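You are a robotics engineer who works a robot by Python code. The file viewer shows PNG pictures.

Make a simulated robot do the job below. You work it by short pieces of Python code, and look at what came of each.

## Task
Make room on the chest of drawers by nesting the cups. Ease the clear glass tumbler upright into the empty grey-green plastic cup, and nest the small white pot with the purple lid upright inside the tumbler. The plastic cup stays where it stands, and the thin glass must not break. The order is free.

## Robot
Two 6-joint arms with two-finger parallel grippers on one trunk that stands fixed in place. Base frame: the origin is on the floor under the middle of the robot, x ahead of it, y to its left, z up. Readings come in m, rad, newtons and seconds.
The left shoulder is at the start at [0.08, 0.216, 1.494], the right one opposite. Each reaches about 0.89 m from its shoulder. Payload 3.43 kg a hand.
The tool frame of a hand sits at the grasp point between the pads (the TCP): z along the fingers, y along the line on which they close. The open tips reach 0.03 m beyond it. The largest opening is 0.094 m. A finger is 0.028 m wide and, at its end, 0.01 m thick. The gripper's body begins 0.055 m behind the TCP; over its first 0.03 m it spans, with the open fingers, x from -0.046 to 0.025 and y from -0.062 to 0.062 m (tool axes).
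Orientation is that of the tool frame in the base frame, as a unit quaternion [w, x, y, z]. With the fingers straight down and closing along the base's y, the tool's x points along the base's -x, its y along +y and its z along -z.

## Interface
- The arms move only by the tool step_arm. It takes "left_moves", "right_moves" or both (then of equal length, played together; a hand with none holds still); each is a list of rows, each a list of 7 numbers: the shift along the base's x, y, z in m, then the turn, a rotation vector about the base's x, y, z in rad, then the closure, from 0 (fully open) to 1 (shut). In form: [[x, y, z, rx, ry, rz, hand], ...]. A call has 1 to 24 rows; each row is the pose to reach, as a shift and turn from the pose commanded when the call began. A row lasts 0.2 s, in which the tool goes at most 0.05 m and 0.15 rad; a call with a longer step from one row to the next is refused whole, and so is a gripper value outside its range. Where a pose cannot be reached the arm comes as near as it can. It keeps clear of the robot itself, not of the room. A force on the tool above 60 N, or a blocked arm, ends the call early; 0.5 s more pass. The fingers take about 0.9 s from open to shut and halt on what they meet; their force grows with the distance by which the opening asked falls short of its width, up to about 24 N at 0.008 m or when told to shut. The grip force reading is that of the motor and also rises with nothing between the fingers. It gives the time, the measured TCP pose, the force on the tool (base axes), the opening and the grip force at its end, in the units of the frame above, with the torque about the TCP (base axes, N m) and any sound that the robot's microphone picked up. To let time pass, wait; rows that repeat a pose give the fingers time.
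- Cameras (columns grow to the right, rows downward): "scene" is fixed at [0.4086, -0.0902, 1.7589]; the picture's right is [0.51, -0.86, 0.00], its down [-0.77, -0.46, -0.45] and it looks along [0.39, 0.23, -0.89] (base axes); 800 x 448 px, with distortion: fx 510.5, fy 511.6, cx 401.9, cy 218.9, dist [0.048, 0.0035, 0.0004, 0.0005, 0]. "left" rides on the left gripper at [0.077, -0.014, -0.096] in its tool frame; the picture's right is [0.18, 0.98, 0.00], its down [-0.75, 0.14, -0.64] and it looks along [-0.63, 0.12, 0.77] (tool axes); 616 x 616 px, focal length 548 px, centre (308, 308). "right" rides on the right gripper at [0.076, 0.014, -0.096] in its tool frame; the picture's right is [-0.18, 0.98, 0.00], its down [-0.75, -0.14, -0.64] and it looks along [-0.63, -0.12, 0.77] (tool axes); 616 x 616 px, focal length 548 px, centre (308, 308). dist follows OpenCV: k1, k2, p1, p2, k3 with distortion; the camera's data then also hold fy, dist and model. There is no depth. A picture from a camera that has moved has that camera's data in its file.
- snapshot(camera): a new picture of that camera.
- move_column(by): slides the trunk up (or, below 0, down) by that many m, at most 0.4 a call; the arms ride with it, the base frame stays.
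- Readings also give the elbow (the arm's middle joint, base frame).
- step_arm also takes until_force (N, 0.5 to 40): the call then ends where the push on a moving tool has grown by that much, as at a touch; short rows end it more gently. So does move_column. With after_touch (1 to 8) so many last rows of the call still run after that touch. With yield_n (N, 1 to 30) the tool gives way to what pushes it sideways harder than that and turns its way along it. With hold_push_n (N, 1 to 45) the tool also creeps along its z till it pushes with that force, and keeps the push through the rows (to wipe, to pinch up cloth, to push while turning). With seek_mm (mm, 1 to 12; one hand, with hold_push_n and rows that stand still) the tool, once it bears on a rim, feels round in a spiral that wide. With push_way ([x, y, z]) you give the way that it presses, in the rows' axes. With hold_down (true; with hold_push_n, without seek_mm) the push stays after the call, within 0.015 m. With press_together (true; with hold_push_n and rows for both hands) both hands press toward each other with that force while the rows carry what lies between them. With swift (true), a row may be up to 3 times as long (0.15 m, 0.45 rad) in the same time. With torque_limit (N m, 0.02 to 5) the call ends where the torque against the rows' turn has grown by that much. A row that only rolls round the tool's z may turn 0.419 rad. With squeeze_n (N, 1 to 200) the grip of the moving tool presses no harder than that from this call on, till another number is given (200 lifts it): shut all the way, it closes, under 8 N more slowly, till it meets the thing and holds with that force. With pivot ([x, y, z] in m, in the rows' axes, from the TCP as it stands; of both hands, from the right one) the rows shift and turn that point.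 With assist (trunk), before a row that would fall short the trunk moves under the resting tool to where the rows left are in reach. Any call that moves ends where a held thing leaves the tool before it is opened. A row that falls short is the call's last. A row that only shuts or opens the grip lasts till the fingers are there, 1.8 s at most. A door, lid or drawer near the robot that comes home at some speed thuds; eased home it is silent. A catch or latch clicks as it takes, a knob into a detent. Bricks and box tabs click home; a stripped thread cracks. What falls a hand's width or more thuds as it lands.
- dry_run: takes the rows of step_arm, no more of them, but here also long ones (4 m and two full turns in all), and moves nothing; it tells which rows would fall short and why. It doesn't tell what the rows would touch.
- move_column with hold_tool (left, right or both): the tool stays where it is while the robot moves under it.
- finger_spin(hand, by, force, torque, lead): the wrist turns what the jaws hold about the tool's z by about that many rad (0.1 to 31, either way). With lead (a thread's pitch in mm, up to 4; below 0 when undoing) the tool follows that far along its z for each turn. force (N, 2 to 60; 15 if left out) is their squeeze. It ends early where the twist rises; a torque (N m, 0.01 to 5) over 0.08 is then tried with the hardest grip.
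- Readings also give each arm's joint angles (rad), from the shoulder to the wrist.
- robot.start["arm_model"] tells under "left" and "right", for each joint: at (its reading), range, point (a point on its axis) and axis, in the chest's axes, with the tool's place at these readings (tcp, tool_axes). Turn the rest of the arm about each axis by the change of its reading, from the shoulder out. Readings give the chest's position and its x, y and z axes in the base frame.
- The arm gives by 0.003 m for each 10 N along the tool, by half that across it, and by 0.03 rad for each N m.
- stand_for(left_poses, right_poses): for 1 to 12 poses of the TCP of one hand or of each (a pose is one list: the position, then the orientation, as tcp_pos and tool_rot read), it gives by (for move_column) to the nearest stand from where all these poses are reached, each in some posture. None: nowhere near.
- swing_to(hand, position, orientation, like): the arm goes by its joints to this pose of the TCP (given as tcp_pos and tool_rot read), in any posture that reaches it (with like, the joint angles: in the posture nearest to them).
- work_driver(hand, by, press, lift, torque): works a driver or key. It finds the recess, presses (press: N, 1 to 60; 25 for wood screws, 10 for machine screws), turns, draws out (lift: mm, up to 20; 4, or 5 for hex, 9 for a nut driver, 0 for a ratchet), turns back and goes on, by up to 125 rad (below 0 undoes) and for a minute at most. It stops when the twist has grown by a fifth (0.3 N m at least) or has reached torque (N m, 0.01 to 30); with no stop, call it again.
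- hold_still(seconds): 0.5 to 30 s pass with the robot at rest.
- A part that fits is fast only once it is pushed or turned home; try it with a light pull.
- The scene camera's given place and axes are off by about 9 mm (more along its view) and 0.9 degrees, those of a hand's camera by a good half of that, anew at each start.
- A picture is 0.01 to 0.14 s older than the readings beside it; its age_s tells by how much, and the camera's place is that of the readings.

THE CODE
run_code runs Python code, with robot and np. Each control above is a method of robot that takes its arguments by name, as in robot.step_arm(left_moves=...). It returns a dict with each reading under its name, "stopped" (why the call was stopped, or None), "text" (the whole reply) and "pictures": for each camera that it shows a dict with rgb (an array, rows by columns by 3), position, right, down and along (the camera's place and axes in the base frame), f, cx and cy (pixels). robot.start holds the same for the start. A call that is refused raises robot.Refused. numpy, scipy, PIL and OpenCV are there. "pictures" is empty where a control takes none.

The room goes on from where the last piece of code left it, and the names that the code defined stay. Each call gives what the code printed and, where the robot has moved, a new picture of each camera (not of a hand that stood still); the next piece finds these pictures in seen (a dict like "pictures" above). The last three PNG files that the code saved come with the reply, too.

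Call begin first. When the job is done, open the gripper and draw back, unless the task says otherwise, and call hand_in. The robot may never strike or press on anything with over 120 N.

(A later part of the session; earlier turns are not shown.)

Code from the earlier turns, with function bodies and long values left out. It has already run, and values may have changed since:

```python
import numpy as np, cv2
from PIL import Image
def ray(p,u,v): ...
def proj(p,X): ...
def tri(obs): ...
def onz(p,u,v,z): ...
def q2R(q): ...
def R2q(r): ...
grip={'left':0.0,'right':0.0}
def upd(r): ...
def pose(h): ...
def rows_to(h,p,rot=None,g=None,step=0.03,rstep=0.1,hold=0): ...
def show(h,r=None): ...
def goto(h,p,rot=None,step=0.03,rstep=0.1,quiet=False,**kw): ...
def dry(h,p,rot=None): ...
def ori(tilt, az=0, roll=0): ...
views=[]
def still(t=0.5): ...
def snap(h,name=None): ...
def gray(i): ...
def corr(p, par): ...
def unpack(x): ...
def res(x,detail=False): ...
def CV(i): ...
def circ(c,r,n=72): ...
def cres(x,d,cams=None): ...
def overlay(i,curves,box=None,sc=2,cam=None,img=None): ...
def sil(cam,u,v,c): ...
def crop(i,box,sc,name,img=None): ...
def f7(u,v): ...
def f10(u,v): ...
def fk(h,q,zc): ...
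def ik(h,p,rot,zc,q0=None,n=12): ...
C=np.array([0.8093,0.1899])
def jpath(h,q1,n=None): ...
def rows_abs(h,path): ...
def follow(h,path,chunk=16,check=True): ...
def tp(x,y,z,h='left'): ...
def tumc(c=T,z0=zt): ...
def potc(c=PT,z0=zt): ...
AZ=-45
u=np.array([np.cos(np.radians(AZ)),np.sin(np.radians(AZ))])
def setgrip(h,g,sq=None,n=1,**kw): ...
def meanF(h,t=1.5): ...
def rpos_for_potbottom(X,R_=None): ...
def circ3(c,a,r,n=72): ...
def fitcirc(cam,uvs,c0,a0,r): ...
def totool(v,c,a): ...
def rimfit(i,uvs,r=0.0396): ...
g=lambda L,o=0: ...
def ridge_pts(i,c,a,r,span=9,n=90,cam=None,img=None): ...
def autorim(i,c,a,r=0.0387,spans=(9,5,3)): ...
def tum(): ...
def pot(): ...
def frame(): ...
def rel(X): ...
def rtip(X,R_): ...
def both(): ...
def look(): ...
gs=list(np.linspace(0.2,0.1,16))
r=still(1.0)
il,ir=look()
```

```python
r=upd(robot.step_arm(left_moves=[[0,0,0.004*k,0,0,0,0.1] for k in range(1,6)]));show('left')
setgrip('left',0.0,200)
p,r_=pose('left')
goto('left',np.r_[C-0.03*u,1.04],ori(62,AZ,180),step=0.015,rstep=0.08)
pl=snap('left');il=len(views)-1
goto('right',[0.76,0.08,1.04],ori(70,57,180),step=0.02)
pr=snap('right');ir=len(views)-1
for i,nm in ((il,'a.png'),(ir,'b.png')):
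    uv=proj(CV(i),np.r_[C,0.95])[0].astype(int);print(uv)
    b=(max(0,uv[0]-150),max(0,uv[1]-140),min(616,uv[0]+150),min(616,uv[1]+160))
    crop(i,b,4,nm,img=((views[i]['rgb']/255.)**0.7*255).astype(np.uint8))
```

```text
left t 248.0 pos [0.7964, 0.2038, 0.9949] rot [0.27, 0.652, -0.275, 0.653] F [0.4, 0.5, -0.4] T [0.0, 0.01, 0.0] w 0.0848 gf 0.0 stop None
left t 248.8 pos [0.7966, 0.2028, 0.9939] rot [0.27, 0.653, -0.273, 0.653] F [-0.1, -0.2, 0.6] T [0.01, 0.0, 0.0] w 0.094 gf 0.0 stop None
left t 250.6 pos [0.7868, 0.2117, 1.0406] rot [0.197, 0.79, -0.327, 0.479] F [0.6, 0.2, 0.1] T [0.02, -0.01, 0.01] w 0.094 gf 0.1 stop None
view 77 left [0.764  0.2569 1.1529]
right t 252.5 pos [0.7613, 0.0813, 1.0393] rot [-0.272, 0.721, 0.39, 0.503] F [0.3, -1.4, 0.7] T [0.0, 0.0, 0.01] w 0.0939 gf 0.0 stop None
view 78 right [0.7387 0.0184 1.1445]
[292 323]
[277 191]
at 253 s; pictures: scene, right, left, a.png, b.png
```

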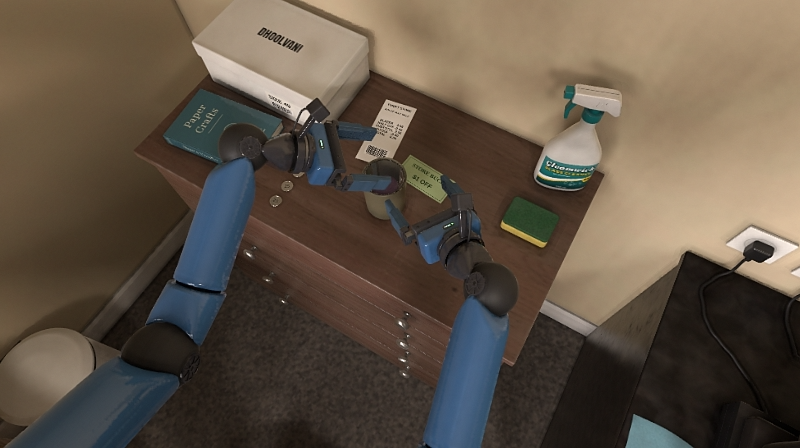

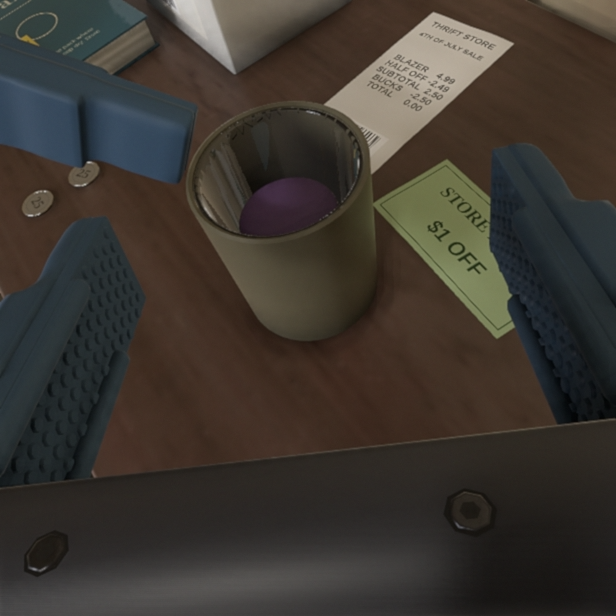

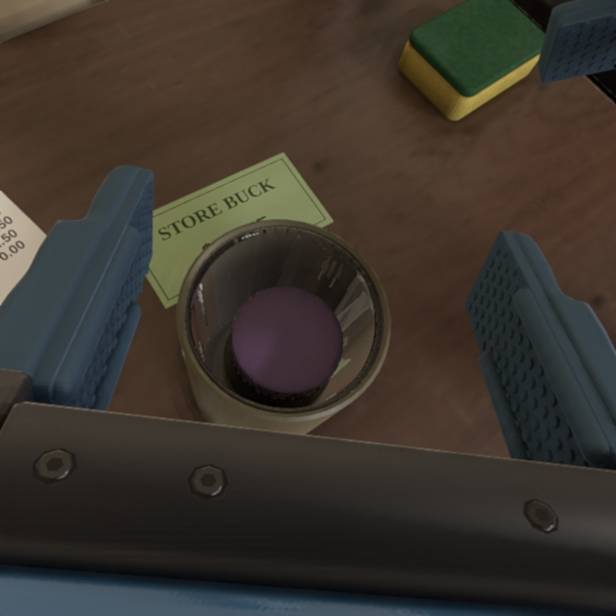

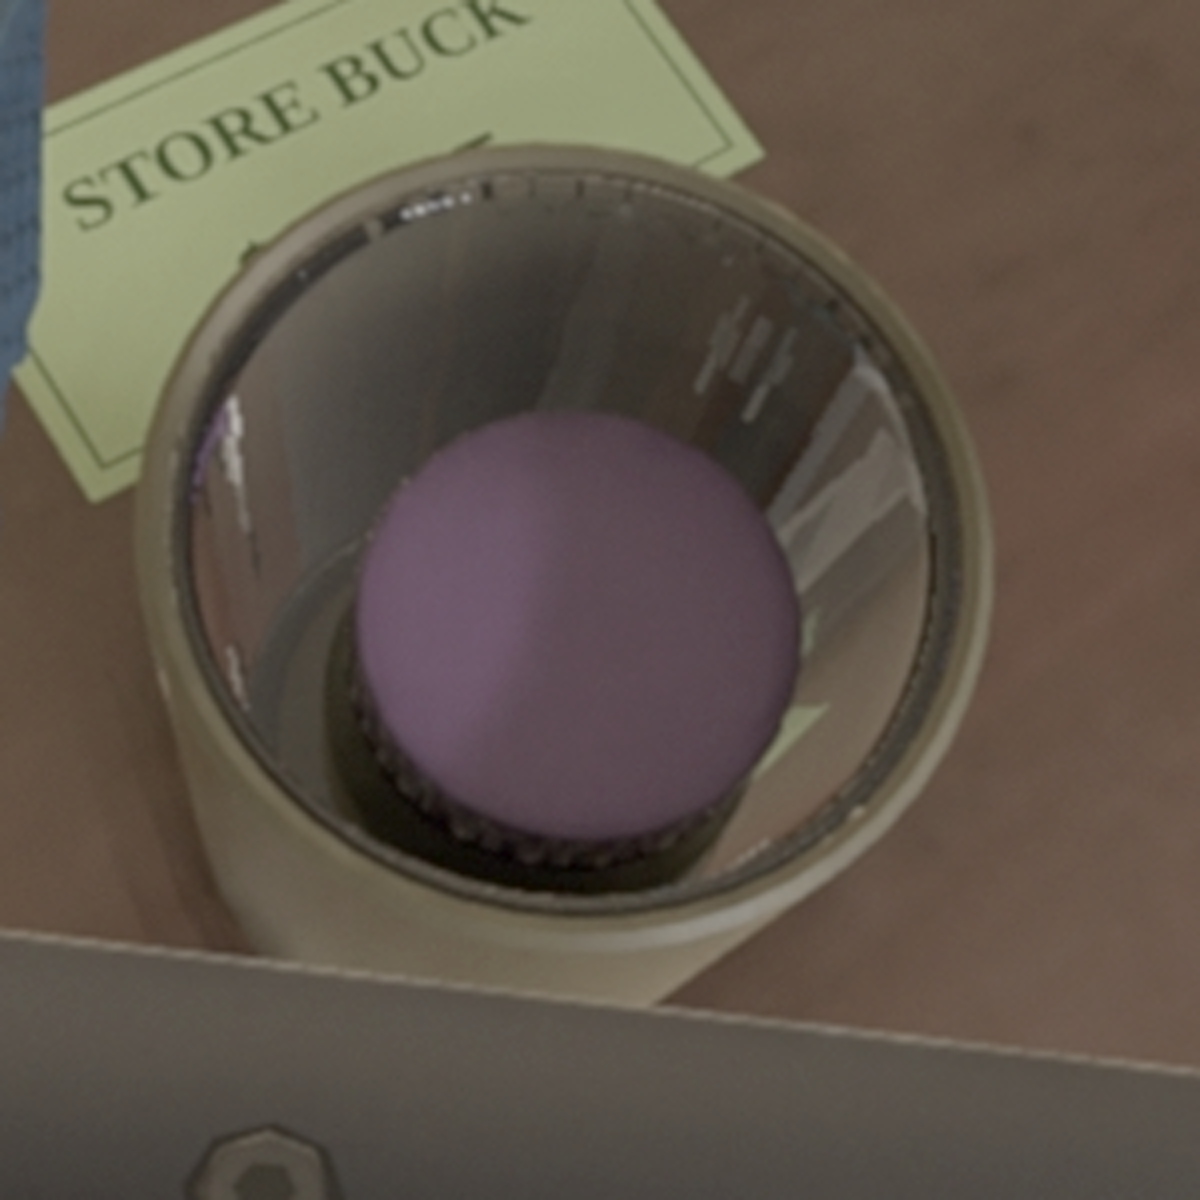

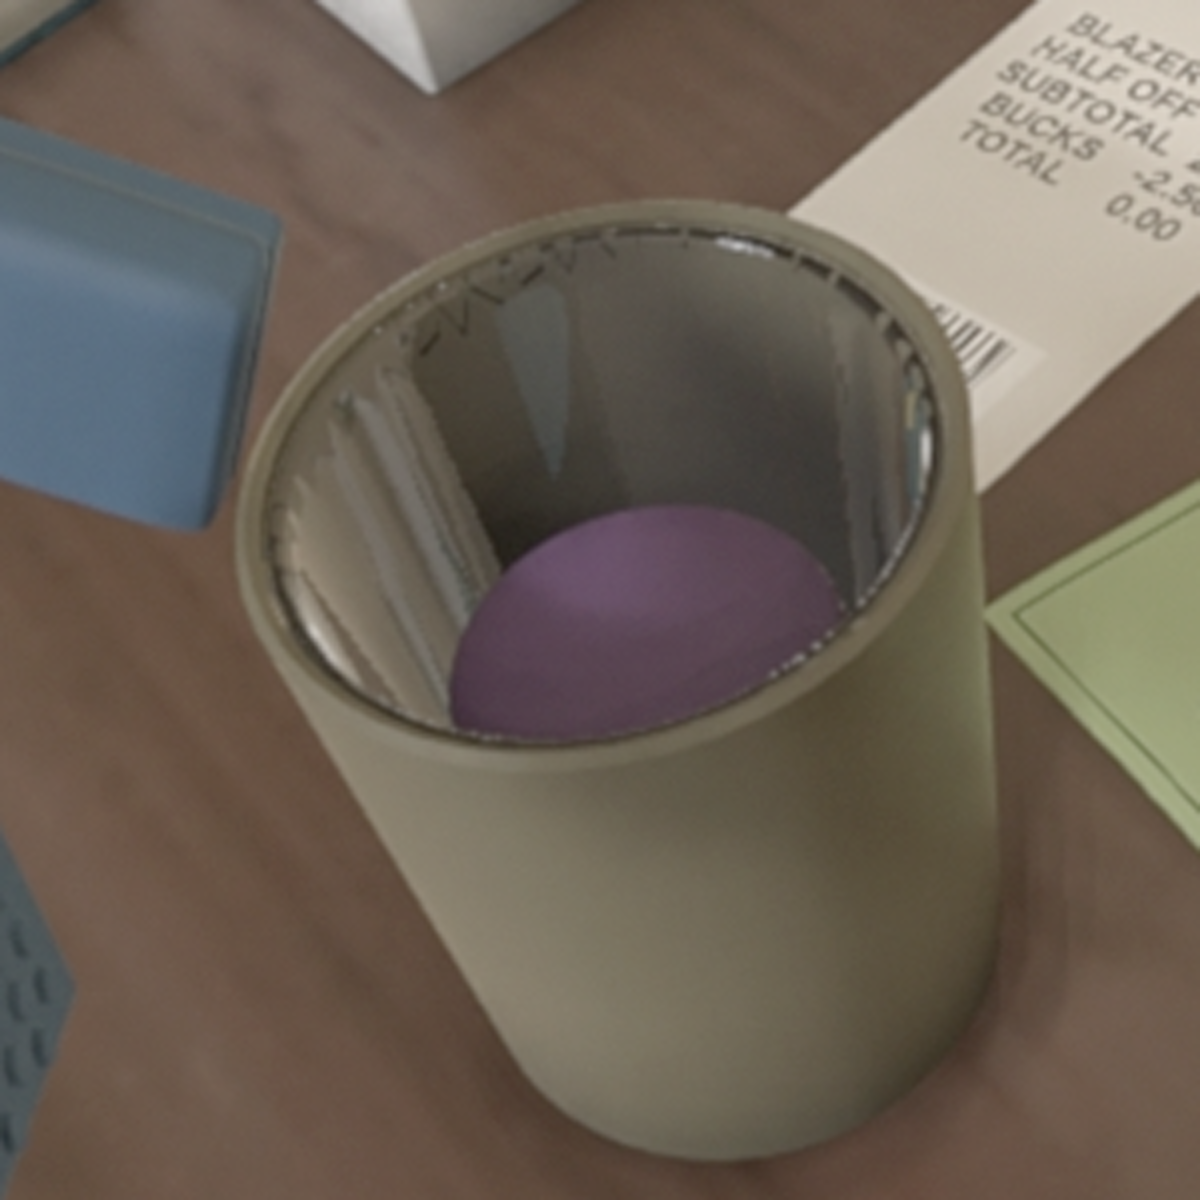

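```python
goto('right',[0.64,-0.14,1.10],ori(70,45,180),step=0.03)
goto('left',[0.66,0.28,1.13],ori(70,-40,180),step=0.03)
r=still(2);show('left');show('right')
ps=snap('scene')
a=views[0]['rgb'][60:340,300:640];b=ps['rgb'][60:340,300:640]
Image.fromarray(np.hstack([a,b])).resize((1700,700),Image.BICUBIC).save('a.png')
```

```text
right t 255.9 pos [0.64, -0.1399, 1.1017] rot [-0.22, 0.756, 0.313, 0.531] F [1.2, -0.3, 0.5] T [0.05, -0.02, -0.01] w 0.0939 gf 0.1 stop None
left t 257.5 pos [0.6595, 0.28, 1.1288] rot [0.201, 0.77, -0.281, 0.537] F [0.2, 0.2, 0.0] T [-0.01, -0.01, -0.04] w 0.094 gf 0.1 stop None
left t 259.5 pos [0.6606, 0.2808, 1.127] rot [0.199, 0.77, -0.279, 0.538] F [-0.4, -0.1, 0.4] T [0.02, 0.02, 0.0] w 0.094 gf 0.1 stop None
right t 259.5 pos [0.6402, -0.1396, 1.1016] rot [-0.22, 0.756, 0.313, 0.531] F [0.3, 0.9, 0.1] T [0.01, 0.0, -0.02] w 0.0939 gf 0.1 stop None
view 79 scene [ 0.4086 -0.0902  1.7589]
at 260 s; pictures: scene, right, left, a.png
```

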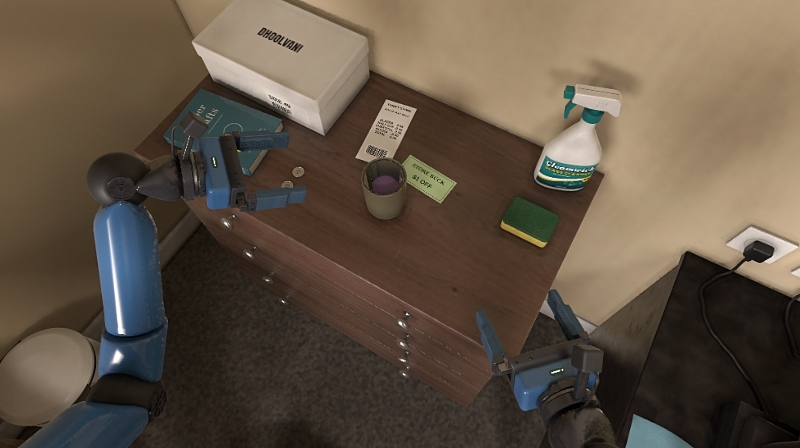

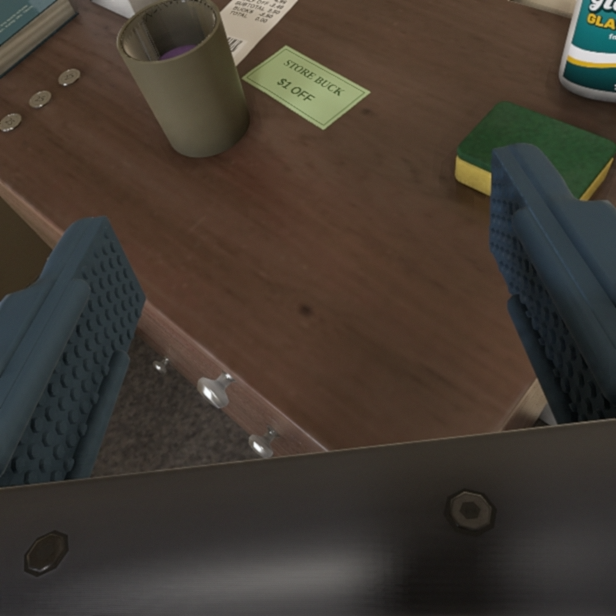

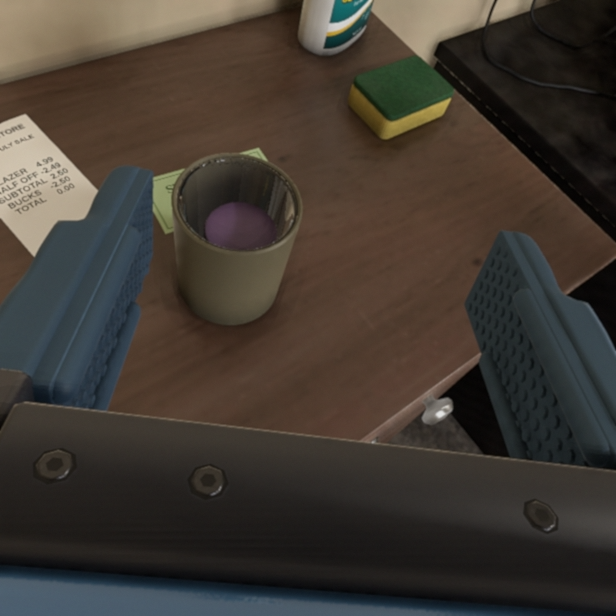

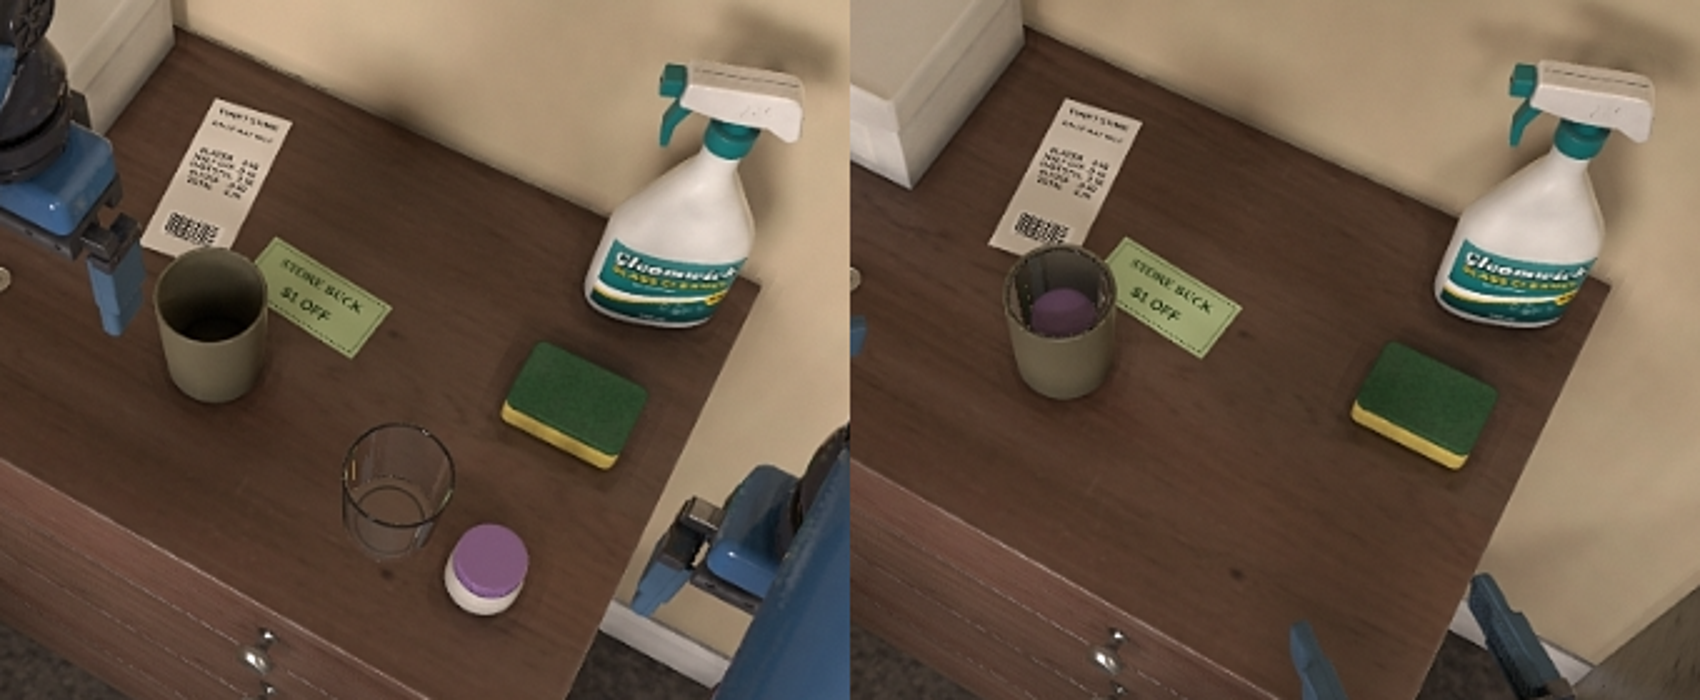

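Request:
hand_in()

```text
Handed in.
```

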